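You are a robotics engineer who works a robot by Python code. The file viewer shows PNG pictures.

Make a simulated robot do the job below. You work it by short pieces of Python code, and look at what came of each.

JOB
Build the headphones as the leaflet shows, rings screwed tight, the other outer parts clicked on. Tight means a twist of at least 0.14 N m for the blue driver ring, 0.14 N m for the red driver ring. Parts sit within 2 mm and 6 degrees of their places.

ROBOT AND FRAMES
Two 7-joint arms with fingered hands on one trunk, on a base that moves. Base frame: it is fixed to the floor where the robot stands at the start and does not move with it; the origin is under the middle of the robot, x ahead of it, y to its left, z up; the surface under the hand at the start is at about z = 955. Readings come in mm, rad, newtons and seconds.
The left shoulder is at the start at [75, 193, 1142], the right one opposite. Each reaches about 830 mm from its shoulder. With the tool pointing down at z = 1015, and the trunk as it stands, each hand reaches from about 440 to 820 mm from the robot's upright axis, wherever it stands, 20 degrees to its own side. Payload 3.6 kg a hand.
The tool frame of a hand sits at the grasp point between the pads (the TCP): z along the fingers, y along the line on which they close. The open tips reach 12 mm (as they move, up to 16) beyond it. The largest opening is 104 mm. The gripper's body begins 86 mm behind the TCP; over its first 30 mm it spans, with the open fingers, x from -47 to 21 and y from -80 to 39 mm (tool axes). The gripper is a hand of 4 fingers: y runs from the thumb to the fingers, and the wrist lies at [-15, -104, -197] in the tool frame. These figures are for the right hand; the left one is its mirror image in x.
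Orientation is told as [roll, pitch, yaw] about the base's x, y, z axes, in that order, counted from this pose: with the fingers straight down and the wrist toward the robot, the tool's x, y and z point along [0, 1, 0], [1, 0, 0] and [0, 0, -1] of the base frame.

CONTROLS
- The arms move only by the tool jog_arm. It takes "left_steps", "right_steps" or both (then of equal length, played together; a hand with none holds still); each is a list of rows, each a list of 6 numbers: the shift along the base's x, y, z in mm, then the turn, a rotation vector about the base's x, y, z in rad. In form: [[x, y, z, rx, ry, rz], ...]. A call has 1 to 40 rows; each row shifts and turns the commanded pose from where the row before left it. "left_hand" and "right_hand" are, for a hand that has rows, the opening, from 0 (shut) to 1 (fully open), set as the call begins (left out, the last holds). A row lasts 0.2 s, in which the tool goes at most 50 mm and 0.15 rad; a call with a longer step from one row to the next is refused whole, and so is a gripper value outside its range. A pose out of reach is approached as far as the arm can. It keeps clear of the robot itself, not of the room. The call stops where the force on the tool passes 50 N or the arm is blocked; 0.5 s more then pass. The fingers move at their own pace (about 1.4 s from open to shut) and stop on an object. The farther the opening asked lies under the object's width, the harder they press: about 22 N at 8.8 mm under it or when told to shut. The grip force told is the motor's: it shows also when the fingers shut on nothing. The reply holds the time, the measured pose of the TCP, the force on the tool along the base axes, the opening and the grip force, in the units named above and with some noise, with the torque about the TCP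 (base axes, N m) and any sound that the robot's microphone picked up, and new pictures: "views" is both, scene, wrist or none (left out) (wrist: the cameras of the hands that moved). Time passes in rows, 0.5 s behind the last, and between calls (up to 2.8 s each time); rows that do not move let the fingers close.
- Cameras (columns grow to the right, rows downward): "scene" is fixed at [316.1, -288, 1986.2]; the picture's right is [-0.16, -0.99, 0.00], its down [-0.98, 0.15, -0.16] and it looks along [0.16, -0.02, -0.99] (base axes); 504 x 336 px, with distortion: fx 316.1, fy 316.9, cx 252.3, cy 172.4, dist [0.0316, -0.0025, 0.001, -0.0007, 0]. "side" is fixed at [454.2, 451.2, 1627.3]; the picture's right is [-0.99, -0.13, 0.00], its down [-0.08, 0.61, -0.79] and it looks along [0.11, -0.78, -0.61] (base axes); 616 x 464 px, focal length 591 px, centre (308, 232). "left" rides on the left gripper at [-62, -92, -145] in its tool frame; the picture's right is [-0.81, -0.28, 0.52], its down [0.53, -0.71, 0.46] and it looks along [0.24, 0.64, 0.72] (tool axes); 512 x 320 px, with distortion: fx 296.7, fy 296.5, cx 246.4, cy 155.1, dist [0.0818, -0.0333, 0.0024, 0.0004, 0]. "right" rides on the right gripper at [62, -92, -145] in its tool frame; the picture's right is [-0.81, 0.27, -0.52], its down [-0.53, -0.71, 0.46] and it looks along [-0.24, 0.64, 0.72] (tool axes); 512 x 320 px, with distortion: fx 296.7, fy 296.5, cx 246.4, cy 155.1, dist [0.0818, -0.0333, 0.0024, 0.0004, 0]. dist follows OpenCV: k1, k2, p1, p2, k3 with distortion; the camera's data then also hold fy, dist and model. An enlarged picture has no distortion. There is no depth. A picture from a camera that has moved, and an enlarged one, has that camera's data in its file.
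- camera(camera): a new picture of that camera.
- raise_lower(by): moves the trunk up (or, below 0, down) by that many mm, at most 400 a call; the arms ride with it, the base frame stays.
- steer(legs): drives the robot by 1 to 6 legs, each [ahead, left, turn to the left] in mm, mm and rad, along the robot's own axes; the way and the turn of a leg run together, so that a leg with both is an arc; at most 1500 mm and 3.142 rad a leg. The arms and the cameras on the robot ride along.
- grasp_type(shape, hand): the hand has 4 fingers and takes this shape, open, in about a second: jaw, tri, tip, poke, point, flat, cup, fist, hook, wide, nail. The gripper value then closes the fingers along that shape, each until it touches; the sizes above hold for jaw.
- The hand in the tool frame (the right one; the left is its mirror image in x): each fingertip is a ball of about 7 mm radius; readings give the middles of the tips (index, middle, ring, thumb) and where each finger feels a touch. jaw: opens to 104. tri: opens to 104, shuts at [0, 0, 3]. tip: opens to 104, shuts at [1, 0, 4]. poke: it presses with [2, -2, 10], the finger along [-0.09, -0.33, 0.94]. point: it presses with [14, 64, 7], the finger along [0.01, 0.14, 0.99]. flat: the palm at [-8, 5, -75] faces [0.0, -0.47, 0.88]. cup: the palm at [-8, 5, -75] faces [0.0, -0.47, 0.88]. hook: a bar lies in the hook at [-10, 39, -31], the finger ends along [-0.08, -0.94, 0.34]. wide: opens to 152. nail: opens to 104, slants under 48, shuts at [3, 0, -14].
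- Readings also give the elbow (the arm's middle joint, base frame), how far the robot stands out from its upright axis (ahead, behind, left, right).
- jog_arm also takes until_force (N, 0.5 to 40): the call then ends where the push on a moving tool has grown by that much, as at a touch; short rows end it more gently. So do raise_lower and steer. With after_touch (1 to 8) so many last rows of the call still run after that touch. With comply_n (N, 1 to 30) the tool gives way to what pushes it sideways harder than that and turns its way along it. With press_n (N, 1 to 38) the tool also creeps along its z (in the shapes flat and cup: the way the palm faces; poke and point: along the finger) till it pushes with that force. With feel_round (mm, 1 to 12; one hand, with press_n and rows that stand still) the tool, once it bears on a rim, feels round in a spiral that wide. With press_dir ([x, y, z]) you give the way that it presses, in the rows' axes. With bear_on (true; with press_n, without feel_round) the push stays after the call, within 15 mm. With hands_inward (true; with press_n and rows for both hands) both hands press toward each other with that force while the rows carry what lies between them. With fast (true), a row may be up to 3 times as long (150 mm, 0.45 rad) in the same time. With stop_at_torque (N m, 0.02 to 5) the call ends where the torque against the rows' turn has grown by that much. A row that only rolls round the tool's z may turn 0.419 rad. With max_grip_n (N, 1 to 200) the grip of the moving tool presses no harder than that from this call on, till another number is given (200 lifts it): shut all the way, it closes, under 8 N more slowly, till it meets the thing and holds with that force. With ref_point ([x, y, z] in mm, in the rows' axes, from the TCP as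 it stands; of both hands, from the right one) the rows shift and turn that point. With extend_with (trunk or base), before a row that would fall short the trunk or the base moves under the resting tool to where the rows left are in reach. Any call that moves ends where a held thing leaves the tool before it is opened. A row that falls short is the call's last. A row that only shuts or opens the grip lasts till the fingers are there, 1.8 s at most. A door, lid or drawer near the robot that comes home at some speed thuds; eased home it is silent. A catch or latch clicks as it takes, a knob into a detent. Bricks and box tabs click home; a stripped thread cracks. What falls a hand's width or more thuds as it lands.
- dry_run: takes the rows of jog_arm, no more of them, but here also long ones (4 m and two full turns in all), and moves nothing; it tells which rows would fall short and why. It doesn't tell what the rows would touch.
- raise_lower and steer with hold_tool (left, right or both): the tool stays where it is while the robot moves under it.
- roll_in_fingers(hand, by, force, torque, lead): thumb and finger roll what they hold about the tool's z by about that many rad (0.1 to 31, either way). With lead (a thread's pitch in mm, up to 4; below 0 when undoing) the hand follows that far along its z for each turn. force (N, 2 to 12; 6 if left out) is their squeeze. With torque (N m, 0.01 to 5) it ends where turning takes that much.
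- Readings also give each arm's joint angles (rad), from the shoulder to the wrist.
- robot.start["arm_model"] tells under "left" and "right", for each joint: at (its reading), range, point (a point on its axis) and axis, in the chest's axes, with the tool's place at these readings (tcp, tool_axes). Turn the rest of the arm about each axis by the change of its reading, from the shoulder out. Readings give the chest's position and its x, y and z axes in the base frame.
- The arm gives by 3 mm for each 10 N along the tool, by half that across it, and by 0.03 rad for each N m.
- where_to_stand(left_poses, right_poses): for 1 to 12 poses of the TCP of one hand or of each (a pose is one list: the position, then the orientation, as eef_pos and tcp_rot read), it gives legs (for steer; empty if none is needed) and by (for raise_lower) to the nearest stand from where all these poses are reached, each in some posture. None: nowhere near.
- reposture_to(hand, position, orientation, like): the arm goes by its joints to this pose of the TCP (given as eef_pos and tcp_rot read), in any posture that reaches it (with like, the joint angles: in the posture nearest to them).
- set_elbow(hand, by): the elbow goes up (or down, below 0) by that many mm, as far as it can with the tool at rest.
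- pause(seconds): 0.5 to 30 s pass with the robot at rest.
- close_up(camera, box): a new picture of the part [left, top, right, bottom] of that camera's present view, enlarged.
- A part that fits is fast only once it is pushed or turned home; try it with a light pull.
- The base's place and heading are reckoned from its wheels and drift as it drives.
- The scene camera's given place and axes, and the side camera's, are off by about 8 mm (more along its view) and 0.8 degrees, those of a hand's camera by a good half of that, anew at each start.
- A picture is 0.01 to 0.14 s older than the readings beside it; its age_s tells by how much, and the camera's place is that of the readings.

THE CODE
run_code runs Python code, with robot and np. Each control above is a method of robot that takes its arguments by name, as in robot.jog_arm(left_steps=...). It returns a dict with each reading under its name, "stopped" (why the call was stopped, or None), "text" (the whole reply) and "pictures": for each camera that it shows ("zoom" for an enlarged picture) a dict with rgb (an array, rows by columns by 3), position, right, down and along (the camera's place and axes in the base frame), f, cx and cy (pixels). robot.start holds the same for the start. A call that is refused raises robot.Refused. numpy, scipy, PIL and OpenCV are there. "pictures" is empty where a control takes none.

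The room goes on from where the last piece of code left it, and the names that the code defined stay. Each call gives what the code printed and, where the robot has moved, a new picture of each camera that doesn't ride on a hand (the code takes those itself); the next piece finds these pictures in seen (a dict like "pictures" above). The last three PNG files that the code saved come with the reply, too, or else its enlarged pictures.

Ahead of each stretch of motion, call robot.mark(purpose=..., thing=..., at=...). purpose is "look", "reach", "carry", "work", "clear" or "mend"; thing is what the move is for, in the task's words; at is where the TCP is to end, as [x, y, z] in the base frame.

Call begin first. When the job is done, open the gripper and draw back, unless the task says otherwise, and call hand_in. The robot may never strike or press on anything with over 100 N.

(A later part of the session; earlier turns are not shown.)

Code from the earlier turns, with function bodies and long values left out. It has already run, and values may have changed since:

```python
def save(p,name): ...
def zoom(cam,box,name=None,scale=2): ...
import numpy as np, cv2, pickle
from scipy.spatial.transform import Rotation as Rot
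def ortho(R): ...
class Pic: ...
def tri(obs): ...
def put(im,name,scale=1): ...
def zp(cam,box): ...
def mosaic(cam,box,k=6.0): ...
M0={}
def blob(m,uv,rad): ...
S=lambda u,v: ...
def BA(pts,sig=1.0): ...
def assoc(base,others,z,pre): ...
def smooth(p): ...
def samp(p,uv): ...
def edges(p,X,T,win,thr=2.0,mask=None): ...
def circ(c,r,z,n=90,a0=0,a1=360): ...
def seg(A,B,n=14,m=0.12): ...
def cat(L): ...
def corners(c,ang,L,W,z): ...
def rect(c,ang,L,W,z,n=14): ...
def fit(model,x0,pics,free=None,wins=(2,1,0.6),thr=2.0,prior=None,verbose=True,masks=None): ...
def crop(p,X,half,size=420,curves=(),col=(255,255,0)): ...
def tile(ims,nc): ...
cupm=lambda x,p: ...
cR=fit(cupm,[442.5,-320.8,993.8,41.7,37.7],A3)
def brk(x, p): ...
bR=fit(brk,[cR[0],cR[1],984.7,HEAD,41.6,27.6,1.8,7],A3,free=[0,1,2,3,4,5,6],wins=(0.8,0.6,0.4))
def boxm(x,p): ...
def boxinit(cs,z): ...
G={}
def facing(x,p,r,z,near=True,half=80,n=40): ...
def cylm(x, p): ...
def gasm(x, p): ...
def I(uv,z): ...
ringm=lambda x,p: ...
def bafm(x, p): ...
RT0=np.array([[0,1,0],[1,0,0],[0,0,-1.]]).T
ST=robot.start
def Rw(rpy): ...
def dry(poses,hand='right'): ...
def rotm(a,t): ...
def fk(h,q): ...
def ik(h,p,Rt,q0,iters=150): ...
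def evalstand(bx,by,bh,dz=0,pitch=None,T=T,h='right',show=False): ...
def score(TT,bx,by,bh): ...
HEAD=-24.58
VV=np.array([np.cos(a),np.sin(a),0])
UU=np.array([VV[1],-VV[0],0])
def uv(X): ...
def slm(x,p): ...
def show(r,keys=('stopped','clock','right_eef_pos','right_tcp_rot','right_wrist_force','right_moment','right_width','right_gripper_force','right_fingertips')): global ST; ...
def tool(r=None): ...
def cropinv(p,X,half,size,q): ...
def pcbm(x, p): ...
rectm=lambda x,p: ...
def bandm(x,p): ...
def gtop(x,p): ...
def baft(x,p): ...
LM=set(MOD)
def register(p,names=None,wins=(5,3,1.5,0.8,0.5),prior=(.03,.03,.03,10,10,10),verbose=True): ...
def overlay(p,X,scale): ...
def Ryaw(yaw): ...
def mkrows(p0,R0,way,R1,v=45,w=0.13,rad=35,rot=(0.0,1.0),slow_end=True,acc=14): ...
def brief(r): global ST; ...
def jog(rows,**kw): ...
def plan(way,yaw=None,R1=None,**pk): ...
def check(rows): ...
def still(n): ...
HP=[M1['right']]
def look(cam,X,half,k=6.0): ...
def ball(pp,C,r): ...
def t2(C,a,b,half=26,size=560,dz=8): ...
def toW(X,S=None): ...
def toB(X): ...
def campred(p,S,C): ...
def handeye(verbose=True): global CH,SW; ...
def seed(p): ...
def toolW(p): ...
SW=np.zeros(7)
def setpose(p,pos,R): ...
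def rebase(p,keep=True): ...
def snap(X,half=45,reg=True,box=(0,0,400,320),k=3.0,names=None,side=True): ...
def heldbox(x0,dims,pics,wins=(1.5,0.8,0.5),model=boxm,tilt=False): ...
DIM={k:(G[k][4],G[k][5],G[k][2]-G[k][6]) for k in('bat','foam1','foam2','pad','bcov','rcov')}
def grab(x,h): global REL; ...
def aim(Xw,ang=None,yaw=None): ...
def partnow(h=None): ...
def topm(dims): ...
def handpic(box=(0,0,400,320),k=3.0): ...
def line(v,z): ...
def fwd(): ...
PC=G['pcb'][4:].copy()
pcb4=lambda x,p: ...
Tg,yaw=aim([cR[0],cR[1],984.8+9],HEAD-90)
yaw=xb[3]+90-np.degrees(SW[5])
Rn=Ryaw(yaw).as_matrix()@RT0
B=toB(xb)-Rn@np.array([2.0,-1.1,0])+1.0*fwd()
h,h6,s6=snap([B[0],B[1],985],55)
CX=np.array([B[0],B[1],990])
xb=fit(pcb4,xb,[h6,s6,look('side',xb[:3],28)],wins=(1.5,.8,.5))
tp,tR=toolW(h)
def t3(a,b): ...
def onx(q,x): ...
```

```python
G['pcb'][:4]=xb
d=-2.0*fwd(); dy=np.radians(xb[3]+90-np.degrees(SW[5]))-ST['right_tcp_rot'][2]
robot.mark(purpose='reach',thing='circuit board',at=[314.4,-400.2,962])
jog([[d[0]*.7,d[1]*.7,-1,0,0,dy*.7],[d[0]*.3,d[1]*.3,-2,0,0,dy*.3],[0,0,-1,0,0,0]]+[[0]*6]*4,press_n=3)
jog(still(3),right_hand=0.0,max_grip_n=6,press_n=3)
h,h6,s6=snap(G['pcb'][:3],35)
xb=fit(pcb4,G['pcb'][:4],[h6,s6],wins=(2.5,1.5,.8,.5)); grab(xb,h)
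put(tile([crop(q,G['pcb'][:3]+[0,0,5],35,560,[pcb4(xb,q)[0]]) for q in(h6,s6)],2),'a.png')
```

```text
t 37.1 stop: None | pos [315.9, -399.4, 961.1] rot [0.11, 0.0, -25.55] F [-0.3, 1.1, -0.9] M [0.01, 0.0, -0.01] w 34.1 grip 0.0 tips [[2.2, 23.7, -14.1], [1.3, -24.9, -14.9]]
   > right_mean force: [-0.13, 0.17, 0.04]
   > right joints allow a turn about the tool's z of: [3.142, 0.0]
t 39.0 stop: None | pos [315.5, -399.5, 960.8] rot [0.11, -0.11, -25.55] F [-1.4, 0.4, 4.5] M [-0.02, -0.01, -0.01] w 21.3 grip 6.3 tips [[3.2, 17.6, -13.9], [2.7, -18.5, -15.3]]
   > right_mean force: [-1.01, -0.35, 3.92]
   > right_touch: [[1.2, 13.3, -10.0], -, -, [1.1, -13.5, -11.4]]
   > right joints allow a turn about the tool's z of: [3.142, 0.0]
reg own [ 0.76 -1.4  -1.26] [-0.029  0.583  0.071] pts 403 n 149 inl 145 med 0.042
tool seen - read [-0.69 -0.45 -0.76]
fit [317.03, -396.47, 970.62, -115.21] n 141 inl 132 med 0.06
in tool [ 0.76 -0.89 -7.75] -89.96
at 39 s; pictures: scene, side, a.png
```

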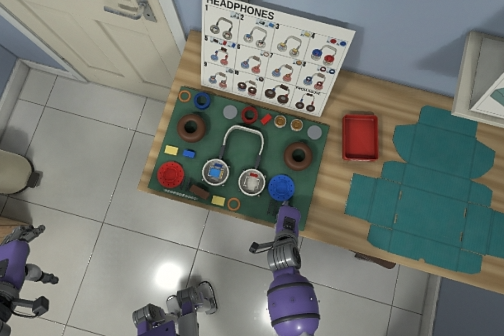

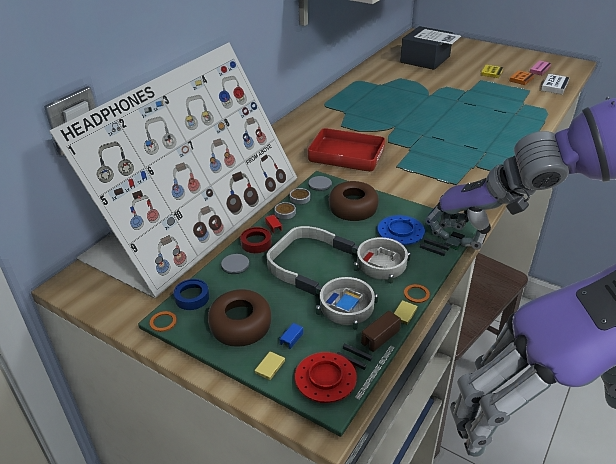

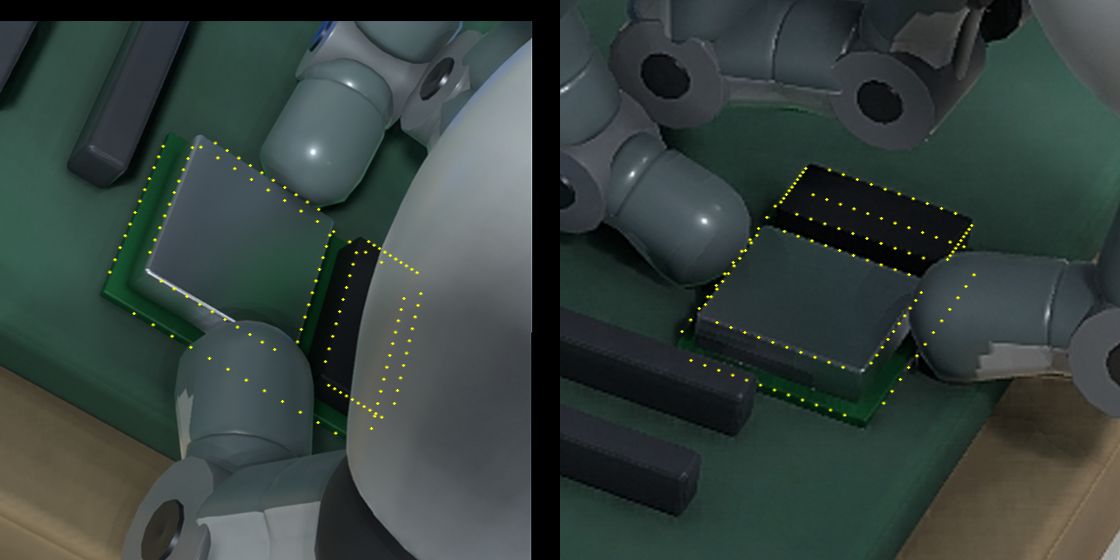

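```python
Tg,yaw=aim([cR[0],cR[1],992.5],HEAD-90); p=tool()[0]; print(Tg,yaw)
rows=plan([[p[0],p[1],1003],[Tg[0],Tg[1],1003],Tg],yaw,v=28,rad=20,rot=(0.15,0.85),acc=5)
if check(rows):
    robot.mark(purpose='carry',thing='circuit board',at=Tg.tolist()); jog(rows)
    h,h6,s6=snap([cR[0],cR[1],992],45)
    x0=partnow(h); xb=fit(pcb4,x0,[h6,s6],wins=(1.5,.8,.5)); print('expected',x0.round(2))
    put(tile([crop(q,[cR[0],cR[1],992],45,600,[pcb4(xb,q)[0],brk(G['bR'],q)[0]]) for q in(h6,s6)],2),'a.png')
```

```text
[ 441.18576783 -324.26988551  982.25401463] -24.795372564496546
13 rows: every row is in reach
t 41.9 stop: None | pos [441.3, -324.3, 982.0] rot [0.06, -0.06, -25.15] F [-0.5, 0.4, 0.3] M [0.01, 0.0, -0.01] w 20.9 grip 5.6 tips [[2.4, 16.9, -13.6], [2.7, -18.5, -15.3]]
   > right_touch: [[1.3, 12.0, -10.9], -, -, [1.6, -12.6, -10.1]]
   > right joints allow a turn about the tool's z of: [0.873, -2.094]
reg own [-0.56  0.08 -0.96] [-0.114  0.376  0.053] pts 1178 n 512 inl 485 med 0.048
tool seen - read [-0.38 -0.08 -1.64]
fit [442.34, -320.41, 991.1, -114.65] n 112 inl 86 med 0.14
expected [ 441.99 -321.06  990.66 -114.87]
at 42 s; pictures: scene, side, a.png
```

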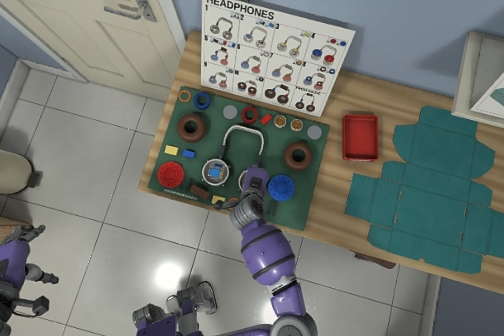

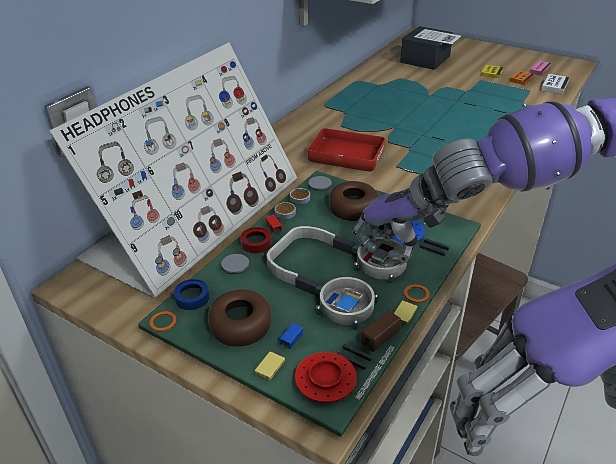

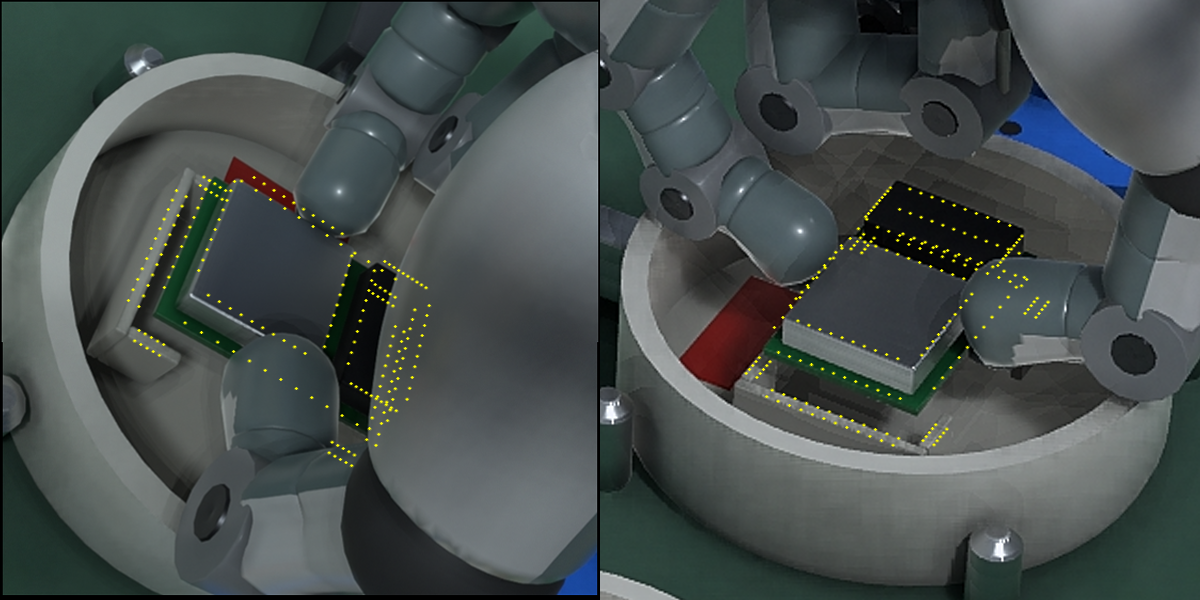

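```python
def tilted(m,n):
    """model m with n pose numbers, plus tilts (deg) about the board's u and v axes through its reference point"""
    def f(x,p):
        X,T=m(x[:n],p); Rm=Rot.from_rotvec(np.radians(x[n])*UU+np.radians(x[n+1])*VV).as_matrix(); c=np.array(x[:3])
        return c+(X-c)@Rm.T,T@Rm.T
    return f
pcb6=tilted(pcb4,4)
x6=fit(pcb6,[*xb,0,0],[h6,s6],wins=(1.5,1,.6,.4))
b=fit(brk,G['bR'],[h6,s6],free=[0,1,3],wins=(.7,.4)); c=fit(cupm,G['cR'],[h6,s6],free=[0,1],wins=(.7,.4))
print('part',uv(x6),'bracket',uv(b),'cup',uv(c))
put(tile([crop(q,[cR[0],cR[1],992],30,600,[pcb6(x6,q)[0]]) for q in(h6,s6)],2),'a.png')
```

```text
fit [442.39, -320.65, 991.06, -115.55, 0.54, -1.51] n 117 inl 104 med 0.06
fit [442.15, -320.88, 984.81, -24.83, 41.44, 27.58, 1.8, 7.0] n 87 inl 84 med 0.07
fit [442.34, -320.98, 993.93, 41.74, 37.61] n 198 inl 184 med 0.08
part [ 5.9220e+01 -5.0000e-02  9.9106e+02] bracket [ 5.9530e+01 -1.7000e-01  9.8481e+02] cup [5.9540e+01 4.0000e-02 9.9393e+02]
at 42 s; pictures: a.png
```

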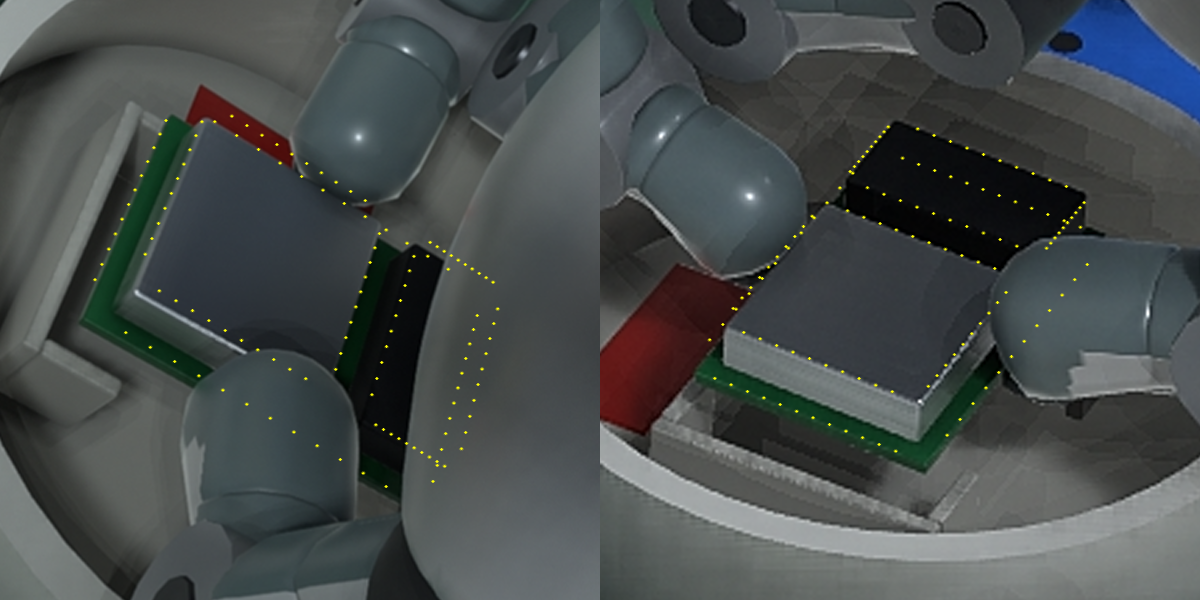

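```python
d=0.3*UU-0.1*VV
robot.mark(purpose='carry',thing='circuit board',at=[441.2,-324.6,978])
jog([[d[0],d[1],-1.2,0,0,np.radians(0.7)],[0,0,-1,0,0,0],[0,0,-0.8,0,0,0],[0,0,-0.6,0,0,0]],until_force=2.0)
h,h6,s6=snap([cR[0],cR[1],990],45)
x6=fit(pcb6,[*x6[:2],x6[2]-3.4,x6[3]+.7,*x6[4:]],[h6,s6],wins=(1.5,1,.6,.4)); print('part',uv(x6),'bracket',uv(b))
put(tile([crop(q,[cR[0],cR[1],990],42,600,[pcb6(x6,q)[0]]) for q in(h6,s6)],2),'a.png')
```

```text
t 43.1 stop: stopped in row 3 (right hand): the force on the tool changed by as much as was asked; the commanded pose now lies on the row's line, as far along as the tool got | pos [439.1, -325.4, 980.4] rot [0.11, 0.0, -24.18] F [0.6, -0.1, 1.3] M [-0.01, 0.03, -0.02] w 20.9 grip 6.0 tips [[3.4, 17.9, -13.0], [2.7, -18.5, -15.3]]
   > right_touch: [[1.2, 13.4, -10.9], -, -, [0.9, -16.0, -10.3]]
   > right joints allow a turn about the tool's z of: [0.873, -2.094]
   > stopped in row 3 (right hand): the force on the tool changed by as much as was asked; the commanded pose now lies on the row's line, as far along as the tool got
reg own [-1.34 -1.81 -1.23] [-0.01   0.314 -0.032] pts 1182 n 506 inl 477 med 0.05
tool seen - read [ 0.81  0.94 -1.03]
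fit [443.38, -320.63, 986.52, -113.24, 2.67, 2.82] n 105 inl 99 med 0.08
part [5.8800e+01 8.4000e-01 9.8652e+02] bracket [ 5.9530e+01 -1.7000e-01  9.8481e+02]
at 43 s; pictures: scene, side, a.png
```

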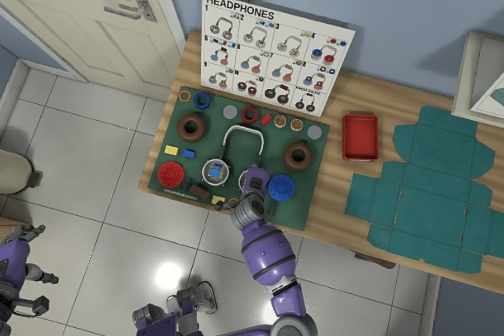

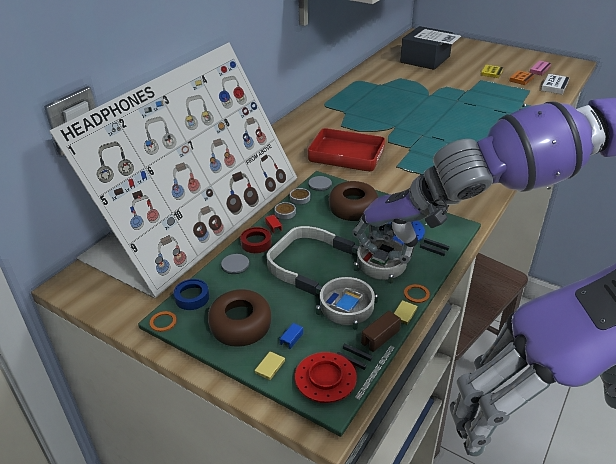

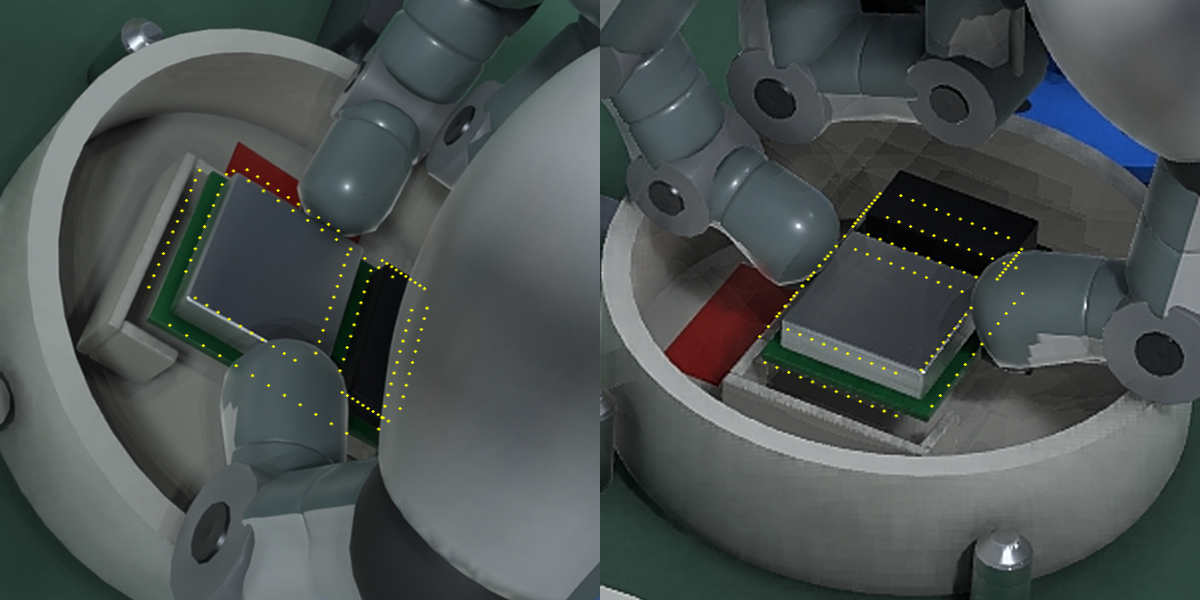

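```python
hprev=HP[-1] if HP[-1] is not h else HP[-2]
print(toolW(h)[0].round(2),partnow(h).round(2))
def pcbv(x,p,C=None):
    """edges of the circuit board that this camera sees: tops of can and plug, near bottom edges of the plate"""
    C=PC if C is None else C
    a=np.radians(x[3]); e=np.array([np.cos(a),np.sin(a)]); c=np.array(x[:2]); pos=p.pose()[0]
    L=[rect(c+e*C[0],x[3],C[1],C[1],x[2]+C[2],14),rect(c+e*C[3],x[3],C[4],C[5],x[2]+C[6],8)]
    K=corners(c,x[3],C[7],C[8],x[2])
    for i in range(4):
        j=(i+1)%4; ee=K[j]-K[i]
        if np.array([ee[1],-ee[0],0])@(pos-K[i])>0: L.append(seg(K[i],K[j],20,0.04))
    return cat(L)
pcb6=tilted(pcbv,4); x0=partnow(h)
x6=fit(pcb6,[x0[0]+.3,x0[1]+.4,x0[2]+.3,x0[3],0,0],[h6,s6],wins=(1.2,.8,.5,.4)); print('part',uv(x6),'bracket',uv(b))
b=fit(brk,G['bR'],[h6,s6],free=[0,1,3],wins=(1,.7,.4)); c=fit(cupm,G['cR'],[h6,s6],free=[0,1],wins=(1,.7,.4)); print(uv(b),uv(c))
put(tile([crop(q,[cR[0],cR[1],990],28,640,[pcb6(x6,q)[0]]) for q in(h6,s6)],2),'a.png')
```

```text
[ 441.5  -322.2   981.93] [ 440.99 -321.15  989.69 -114.04]
fit [441.18, -321.88, 988.23, -113.97, -0.36, -2.08] n 142 inl 131 med 0.08
part [ 6.0840e+01 -6.4000e-01  9.8823e+02] bracket [ 5.9530e+01 -1.7000e-01  9.8481e+02]
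fit [442.25, -320.89, 984.81, -24.52, 41.44, 27.58, 1.8, 7.0] n 94 inl 90 med 0.07
fit [442.35, -320.96, 993.93, 41.74, 37.61] n 193 inl 185 med 0.09
[ 5.9500e+01 -8.0000e-02  9.8481e+02] [5.9520e+01 4.0000e-02 9.9393e+02]
at 43 s; pictures: a.png
```

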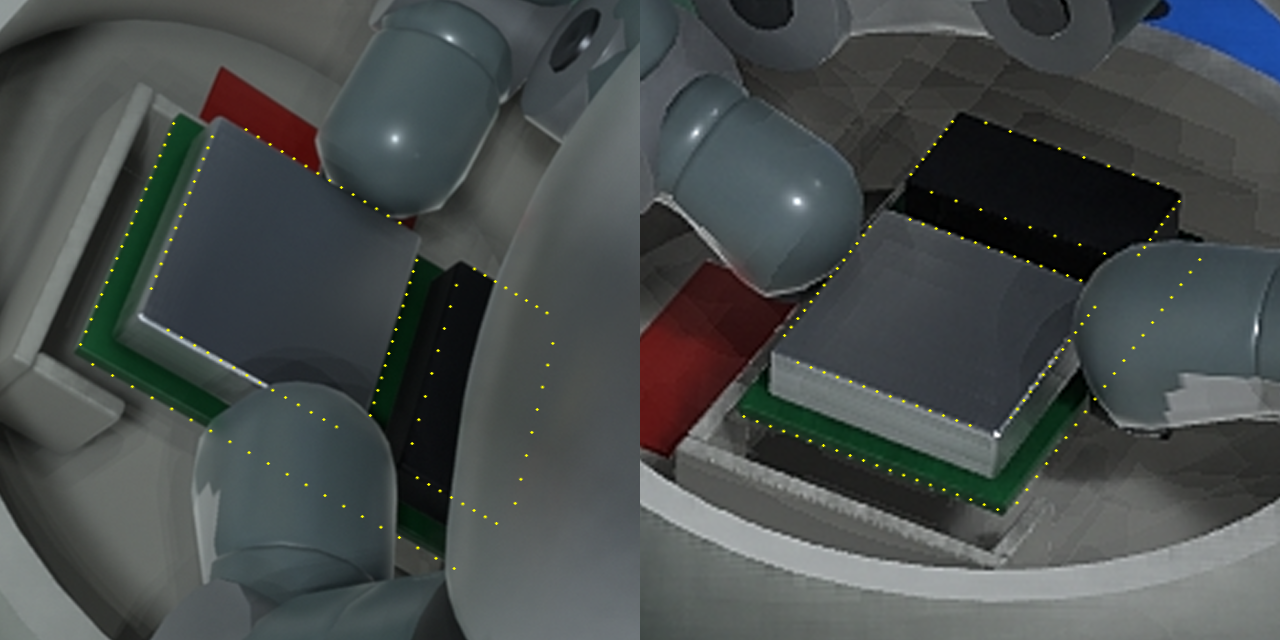

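```python
def meas(model,xprev,hprev,X,half=40,wins=(1.0,.7,.4),free=None,names=None,prior=None):
    """new pictures; start the fit where the hand's seen motion has taken the part"""
    global h,h6,s6
    p0,R0=toolW(hprev); h,h6,s6=snap(X,half,names=names); p1,R1=toolW(h); x=np.array(xprev,float)
    x[:3]=p1+R1@R0.T@(x[:3]-p0)
    if len(x) in(4,6): x[3]+=np.degrees(Rot.from_matrix(R1@R0.T).as_rotvec()[2])
    print('moved',uv(p1)-uv(p0),'start',x.round(2))
    return fit(model,x,[h6,s6],wins=wins,free=free,prior=prior)
d=-1.3*UU+0.6*VV
jog([[d[0]*.5,d[1]*.5,0.2,0,0,np.radians(-0.2)],[d[0]*.5,d[1]*.5,0,0,0,np.radians(-0.2)],[0]*6])
x6=meas(pcb6,x6,h,[cR[0],cR[1],990]); print('part',uv(x6),'bracket',uv(b))
put(tile([crop(q,[cR[0],cR[1],990],28,480,[pcb6(x6,q)[0]]) for q in(h6,s6)],2),'a.png')
```

```text
t 43.8 stop: None | pos [441.3, -324.5, 980.3] rot [0.06, 0.06, -24.69] F [-1.1, 0.4, 0.8] M [0.01, 0.01, -0.04] w 20.9 grip 6.5 tips [[3.4, 17.9, -13.0], [2.7, -18.5, -15.3]]
   > right_touch: [[1.0, 13.0, -11.1], -, -, [1.7, -13.1, -9.7]]
   > right joints allow a turn about the tool's z of: [0.873, -2.094]
reg own [-0.89 -0.65 -2.04] [-0.086  0.278 -0.016] pts 1173 n 518 inl 485 med 0.05
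tool seen - read [-0.37  0.63 -0.6 ]
moved [-0.96  0.66  0.33] start [ 4.4219e+02 -3.2127e+02  9.8856e+02 -1.1445e+02 -3.6000e-01 -2.0800e+00]
fit [442.08, -320.86, 988.92, -115.14, -0.96, -3.01] n 174 inl 156 med 0.05
part [ 5.9550e+01 -2.5000e-01  9.8892e+02] bracket [ 5.9500e+01 -8.0000e-02  9.8481e+02]
at 44 s; pictures: scene, side, a.png
```

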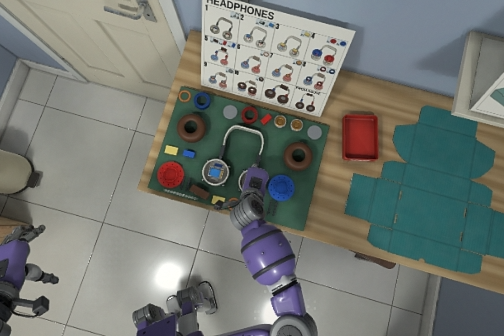

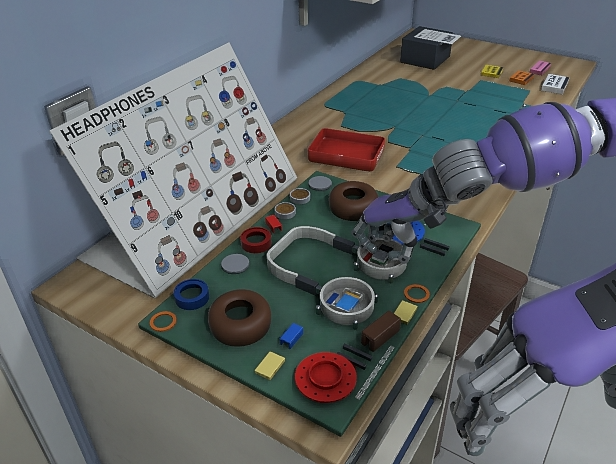

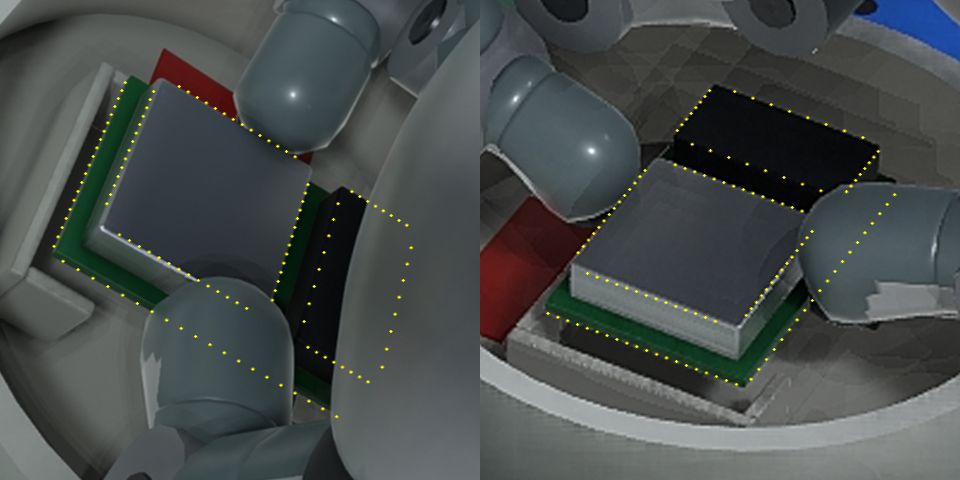

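```python
robot.mark(purpose='clear',thing='circuit board',at=list(ST['right_eef_pos']))
jog(still(2),right_hand=0.275)
h,h6,s6=snap([cR[0],cR[1],982],36)
x6=fit(pcb6,[cR[0],cR[1],974.2,HEAD-90,0,0],[h6,s6],wins=(1.2,.8,.5)); print(uv(x6))
put(tile([crop(q,[cR[0],cR[1],982],32,560,[pcb6(x6,q)[0]]) for q in(h6,s6)],2),'a.png')
```

```text
t 45.0 stop: None | pos [441.6, -324.3, 980.7] rot [0.17, 0.0, -24.69] F [0.4, 0.3, 2.8] M [0.01, 0.05, -0.01] w 30.1 grip 0.0 tips [[3.3, 22.5, -12.4], [2.0, -23.3, -14.3]]
   > right_mean force: [-0.12, -0.08, 0.92]
   > right_touch: [[1.7, 38.0, -9.5], -, -, [0.6, -38.6, -10.3]]
   > right joints allow a turn about the tool's z of: [0.873, -2.094]
reg own [-0.86 -0.91 -2.06] [-0.001  0.27   0.023] pts 1174 n 551 inl 509 med 0.051
tool seen - read [-0.41  0.6  -0.51]
fit [442.22, -320.62, 974.8, -113.92, -1.16, 1.94] n 155 inl 136 med 0.11
[ 5.926e+01 -2.200e-01  9.748e+02]
at 45 s; pictures: scene, side, a.png
```

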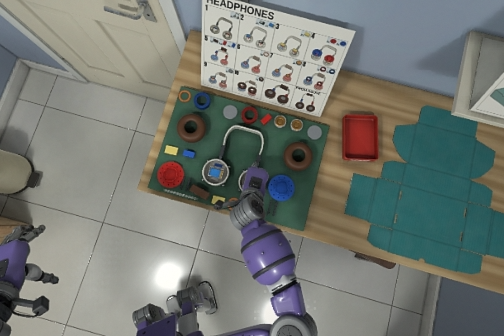

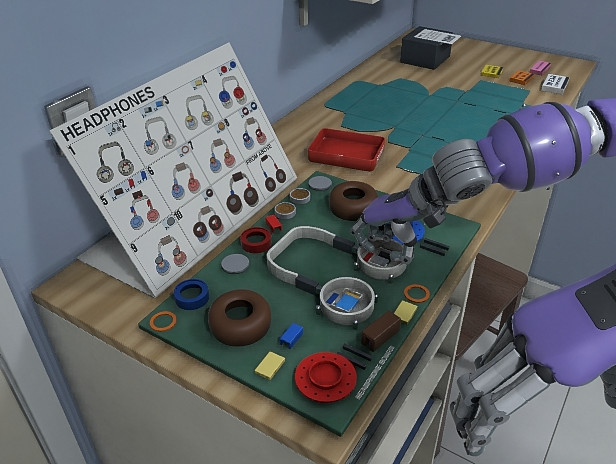

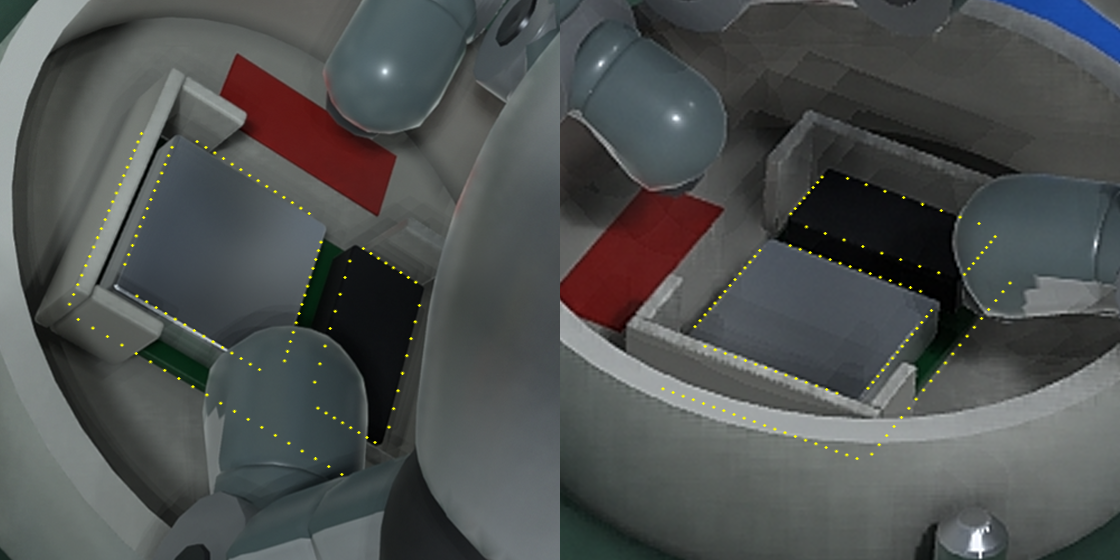

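```python
NAILC=np.array([2.0,-0.7,0]); ZBR=968.0
def hover_nail(X,yaw,opening,thing,zsafe=1000,zh=973,off=0.0,v=42):
    p=tool()[0]; Rn=Ryaw(yaw).as_matrix()@RT0; B=toB(X)-Rn@(NAILC-[0,off,0])
    rows=plan([[p[0],p[1],zsafe],[B[0],B[1],zsafe],[B[0],B[1],zh]],yaw,v=v,rad=22,rot=(0.12,0.85),acc=7)
    assert check(rows)
    robot.mark(purpose='reach',thing=thing,at=[B[0],B[1],961]); jog(rows,right_hand=opening); return B
def pinch_nail(X,yaw,grip=6,off=0.0,press=3):
    """from the hover (h is its picture): centre, press the nails on the mat, shut"""
    tp,tR=toolW(h); d=np.array(X[:3])-(tp+tR@(NAILC-[0,off,0])); dy=np.radians(yaw)-ST['right_tcp_rot'][2]; gap=tp[2]+7.3-970.6
    print('correction',d[:2].round(2),'gap',round(gap,1))
    n=int(np.ceil(max(gap-4,0)/3.2))+1
    jog([[d[0]*.7,d[1]*.7,-1,0,0,dy*.7],[d[0]*.3,d[1]*.3,-2,0,0,dy*.3],[0,0,-1,0,0,0]]+[[0]*6]*n,press_n=press)
    jog(still(3),right_hand=0.0,max_grip_n=grip,press_n=press)
def box4(k): 
    L,W,H=DIM[k]; return lambda x,p:boxm([x[0],x[1],x[2],x[3],L,W,x[2]-H],p)
print(uv(G['foam2']))
yaw=G['foam2'][3]+90-np.degrees(SW[5]); B=hover_nail(G['foam2'][:3],yaw,0.30,'foam pad',off=0.5)
h,h6,s6=snap(G['foam2'][:3],45)
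xb=fit(boxm,G['foam2'],[h6,s6,M0['scene'],M0['left']],wins=(1,.6,.4)); G['foam2']=xb; DIM['foam2']=(xb[4],xb[5],xb[2]-xb[6])
put(tile([crop(q,xb[:3]+[0,0,6],45,560,[boxm(xb,q)[0]]) for q in(h6,s6)],2),'a.png')
```

```text
[-27.89 -83.18 976.9 ]
9 rows: every row is in reach
t 47.3 stop: None | pos [401.4, -209.1, 971.6] rot [-0.06, 0.11, -23.03] F [0.7, -0.4, -0.3] M [0.03, -0.01, 0.02] w 30.5 grip 0.1 tips [[2.3, 23.0, -13.1], [2.7, -23.8, -14.9]]
   > right joints allow a turn about the tool's z of: [0.524, -2.618]
reg own [ 0.57 -1.36 -0.6 ] [-0.042  0.269  0.173] pts 1276 n 474 inl 423 med 0.061
tool seen - read [ 0.71 -0.25 -0.66]
fit [403.05, -206.86, 976.89, -112.68, 38.96, 25.4, 970.85] n 157 inl 156 med 0.03
at 47 s; pictures: scene, side, a.png
```

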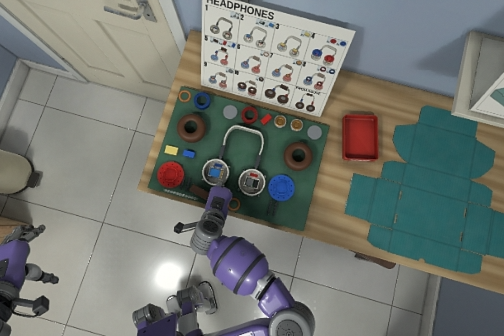

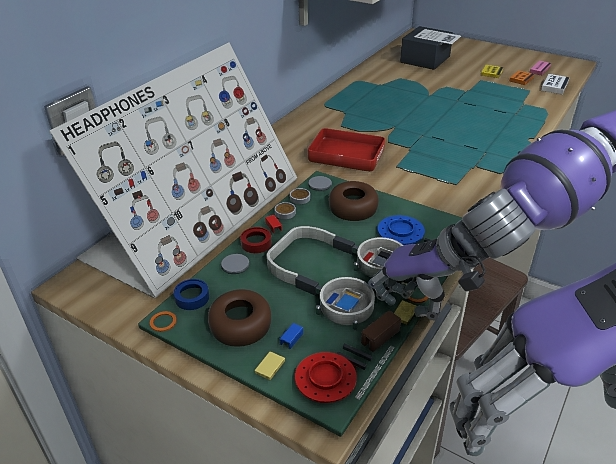

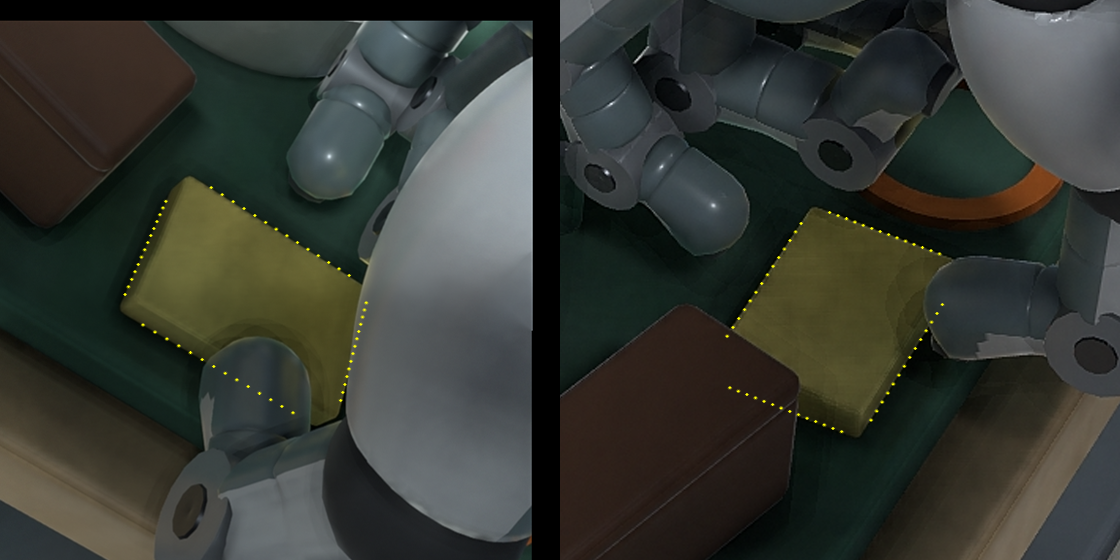

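```python
pinch_nail(G['foam2'],yaw,grip=6,off=0.3)
LM.discard('foam2'); m4=box4('foam2')
h,h6,s6=snap(G['foam2'][:3],35)
xb=fit(m4,G['foam2'][:4],[h6,s6],wins=(2,1.2,.6)); grab(xb,h)
put(tile([crop(q,xb[:3]+[0,0,3],35,480,[m4(xb,q)[0]]) for q in(h6,s6)],2),'a.png')
```

```text
correction [-0.42 -1.02] gap 10.3
t 48.6 stop: None | pos [400.2, -210.6, 962.8] rot [-0.11, -0.11, -22.4] F [-1.9, 1.3, 2.1] M [0.0, -0.1, -0.02] w 30.4 grip 0.0 tips [[1.5, 22.9, -12.7], [2.7, -23.8, -14.9]]
   > right_mean force: [-0.79, 0.01, 1.64]
   > right_touch: [[0.1, 47.9, -19.8], -, -, -]
   > right joints allow a turn about the tool's z of: [0.698, -2.618]
t 50.5 stop: None | pos [400.7, -210.5, 961.3] rot [-0.06, 0.06, -22.52] F [0.0, 0.1, 1.9] M [-0.03, 0.01, 0.0] w 21.3 grip 5.7 tips [[2.6, 17.3, -14.1], [2.0, -18.9, -15.4]]
   > right_mean force: [-0.28, -0.29, 3.15]
   > right_touch: [[-0.1, 10.9, -10.4], -, -, [0.7, -14.3, -9.7]]
   > right joints allow a turn about the tool's z of: [0.698, -2.618]
reg own [ 0.64 -1.23 -0.7 ] [-0.117  0.33   0.077] pts 1092 n 423 inl 392 med 0.041
tool seen - read [ 0.77 -0.04 -0.73]
fit [402.82, -206.91, 976.55, -112.97] n 65 inl 62 med 0.08
in tool [  2.09  -1.05 -13.23] -90.68
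at 51 s; pictures: scene, side, a.png
```

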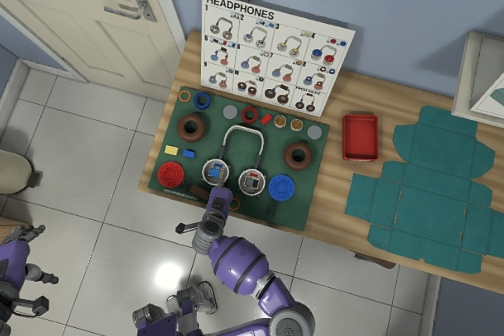

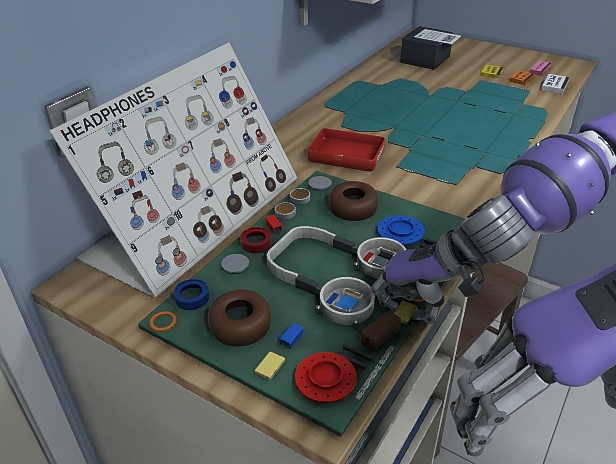

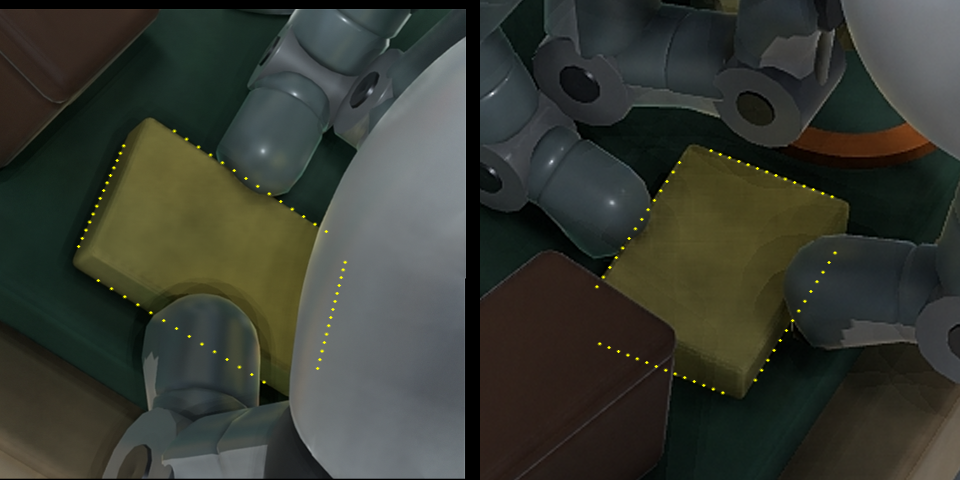

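```python
def carry(Xw,thing,ang=None,yaw=None,zsafe=1003,v=30,acc=5,rad=20):
    Tg,y=aim(Xw,ang,yaw); p=tool()[0]
    rows=plan([[p[0],p[1],zsafe],[Tg[0],Tg[1],zsafe],Tg],y,v=v,rad=rad,rot=(0.15,0.85),acc=acc)
    assert check(rows)
    robot.mark(purpose='carry',thing=thing,at=Tg.tolist()); return jog(rows)
carry([bR[0],bR[1],991.3+6],'foam pad',HEAD-90,zsafe=1000)
h,h6,s6=snap([cR[0],cR[1],992],42); m6=tilted(m4,4)
x0=partnow(h); x6=fit(m6,[*x0,0,0],[h6,s6],wins=(1.5,1,.6,.4),prior=[.01,.01,.01,.01,.1,.1]); print('expected',x0.round(2),'part',uv(x6),'bracket',uv(bR))
put(tile([crop(q,[cR[0],cR[1],992],32,560,[m6(x6,q)[0]]) for q in(h6,s6)],2),'a.png')
```

```text
11 rows: every row is in reach
t 53.1 stop: None | pos [441.0, -326.0, 979.6] rot [0.11, -0.17, -24.01] F [0.3, 1.0, 0.5] M [0.0, 0.01, 0.0] w 20.2 grip 5.5 tips [[2.6, 17.3, -14.1], [1.5, -20.2, -15.1]]
   > right_touch: [[0.4, 11.6, -10.1], -, -, [1.5, -13.4, -9.6]]
   > right joints allow a turn about the tool's z of: [0.873, -2.094]
reg own [-0.12 -1.87 -1.92] [-0.068  0.323  0.032] pts 1152 n 510 inl 481 med 0.046
tool seen - read [0.6  0.26 0.18]
fit [442.84, -322.11, 993.95, -114.78, 1.07, -2.93] n 66 inl 66 med 0.02
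expected [ 443.01 -321.14  995.59 -114.52] part [6.0360e+01 9.6000e-01 9.9395e+02] bracket [ 5.9560e+01 -1.5000e-01  9.8481e+02]
at 53 s; pictures: scene, side, a.png
```

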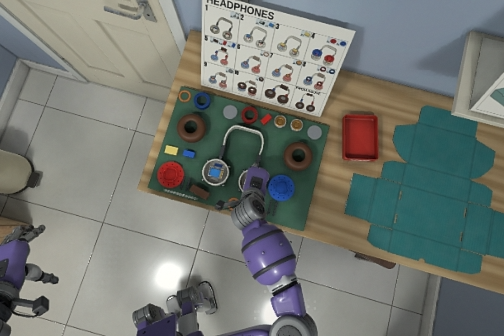

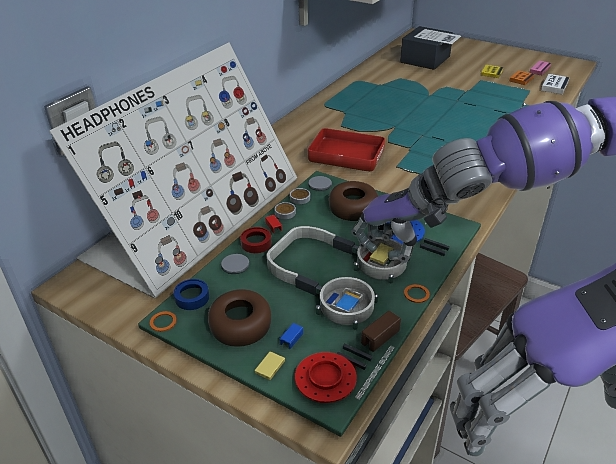

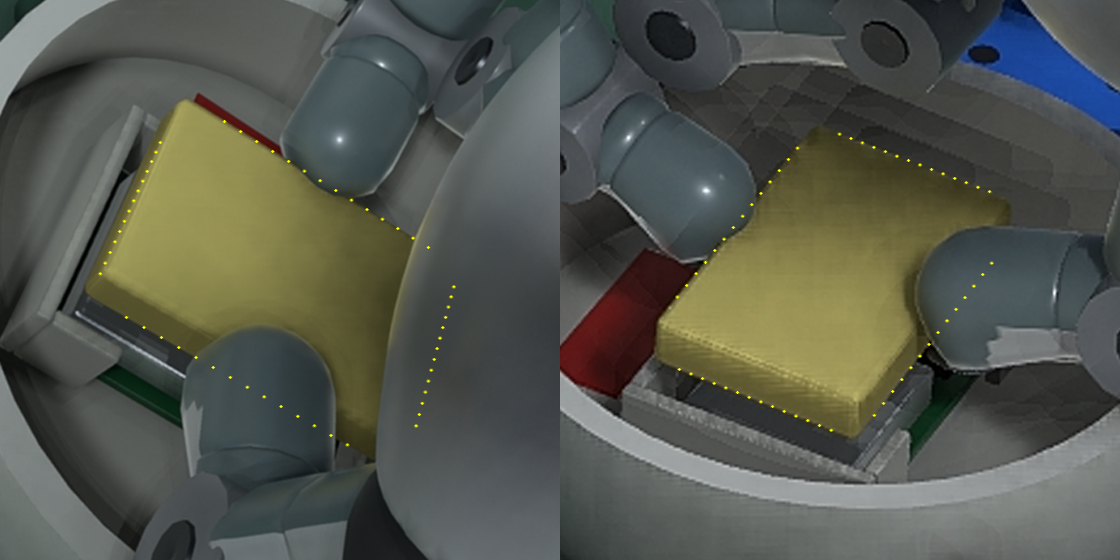

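```python
import copy
def chroma(p):
    q=copy.copy(p); a=cv2.GaussianBlur(p.rgb.astype(np.float32),(0,0),0.9)+6; q.sm=300*a/a.sum(2,keepdims=True); return q
x6=fit(m6,[*x0,0,0],[chroma(h6),chroma(s6)],wins=(1.8,1.2,.6,.4),prior=[.01,.01,.01,.01,.1,.1]); print('part',uv(x6),'bracket',uv(bR))
print('side only',uv(fit(m4,x0,[chroma(s6)],free=[0,1,3])),'hand only',uv(fit(m4,x0,[chroma(h6)],free=[0,1,3])))
put(tile([crop(q,[cR[0],cR[1],992],32,560,[m6(x6,q)[0]]) for q in(h6,s6)],2),'a.png')
```

```text
fit [442.88, -320.65, 994.9, -114.55, 1.86, -3.54] n 61 inl 59 med 0.03
part [5.901e+01 4.000e-01 9.949e+02] bracket [ 5.9560e+01 -1.5000e-01  9.8481e+02]
fit [442.84, -321.05, 995.59, -113.46] n 21 inl 17 med 0.07
fit [442.47, -320.33, 995.59, -112.98] n 26 inl 23 med 0.07
side only [5.9400e+01 5.2000e-01 9.9559e+02] hand only [ 5.8890e+01 -1.1000e-01  9.9559e+02]
at 53 s; pictures: a.png
```

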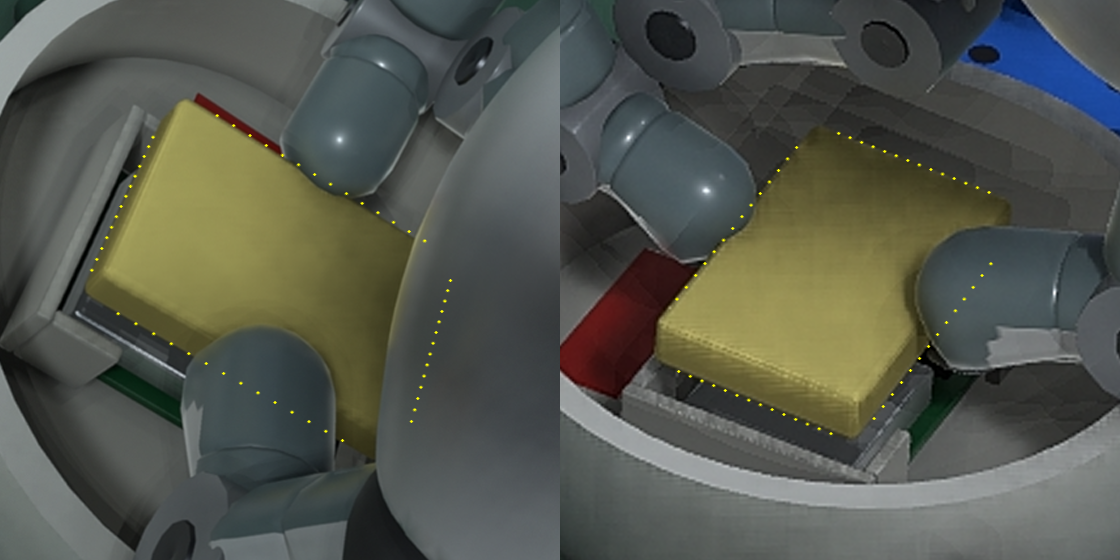

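```python
def nudge(du,dv,dz=0,dyaw=0,**kw):
    d=du*UU+dv*VV; return jog([[d[0]*.5,d[1]*.5,dz*.5,0,0,np.radians(dyaw)*.5]]*2+[[0]*6],**kw)
def measc(model,xprev,X,half=40,wins=(1.2,.7,.4),free=None,prior=None,ch=True,names=None):
    global h,h6,s6
    p0,R0=toolW(h); h,h6,s6=snap(X,half,names=names); p1,R1=toolW(h); x=np.array(xprev,float)
    x[:3]=p1+R1@R0.T@(x[:3]-p0)
    if len(x) in(4,6): x[3]+=np.degrees(Rot.from_matrix(R1@R0.T).as_rotvec()[2])
    print('moved',(uv(p1)-uv(p0)).round(2),'start',x.round(2))
    return fit(model,x,[chroma(h6),chroma(s6)] if ch else [h6,s6],wins=wins,free=free,prior=prior)
np.set_printoptions(suppress=True)
nudge(0.4,-0.5,-0.4)
PR=[.01,.01,.01,.01,.1,.1]
x6=measc(m6,x6,[cR[0],cR[1],990],prior=PR); e=uv(x6)-uv(bR); print('error',e.round(2),x6[3]-HEAD+90)
if abs(e[0])<0.7 and abs(e[1])<0.5:
    robot.mark(purpose='clear',thing='foam pad',at=list(ST['right_eef_pos']))
    jog(still(2),right_hand=0.275)
    h,h6,s6=snap([cR[0],cR[1],985],36)
    x6=fit(m6,[cR[0],cR[1],986.3,HEAD-90,0,0],[chroma(h6),chroma(s6)],wins=(1.2,.8,.5),prior=PR); print(uv(x6)-uv(bR))
put(tile([crop(q,[cR[0],cR[1],986],32,560,[m6(x6,q)[0]]) for q in(h6,s6)],2),'a.png')
```

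```text
t 53.8 stop: None | pos [440.2, -325.4, 979.9] rot [0.11, -0.17, -24.01] F [0.5, 0.0, -0.1] M [0.01, 0.03, -0.01] w 20.2 grip 6.0 tips [[2.6, 17.3, -14.1], [1.5, -20.2, -15.1]]
   > right_touch: [[0.1, 12.5, -9.5], -, -, [0.3, -14.1, -10.7]]
   > right joints allow a turn about the tool's z of: [0.873, -2.094]
reg own [-0.16 -1.42 -1.6 ] [-0.049  0.309  0.05 ] pts 1157 n 518 inl 485 med 0.045
tool seen - read [ 0.3   0.01 -0.25]
moved [ 0.14 -1.13 -0.14] start [ 441.8  -320.3   994.76 -114.55    1.86   -3.54]
fit [441.72, -320.19, 994.85, -115.08, 1.32, -3.61] n 65 inl 62 med 0.05
error [-0.48 -0.7  10.04] -0.4973510740053655
at 54 s; pictures: scene, side, a.png
```

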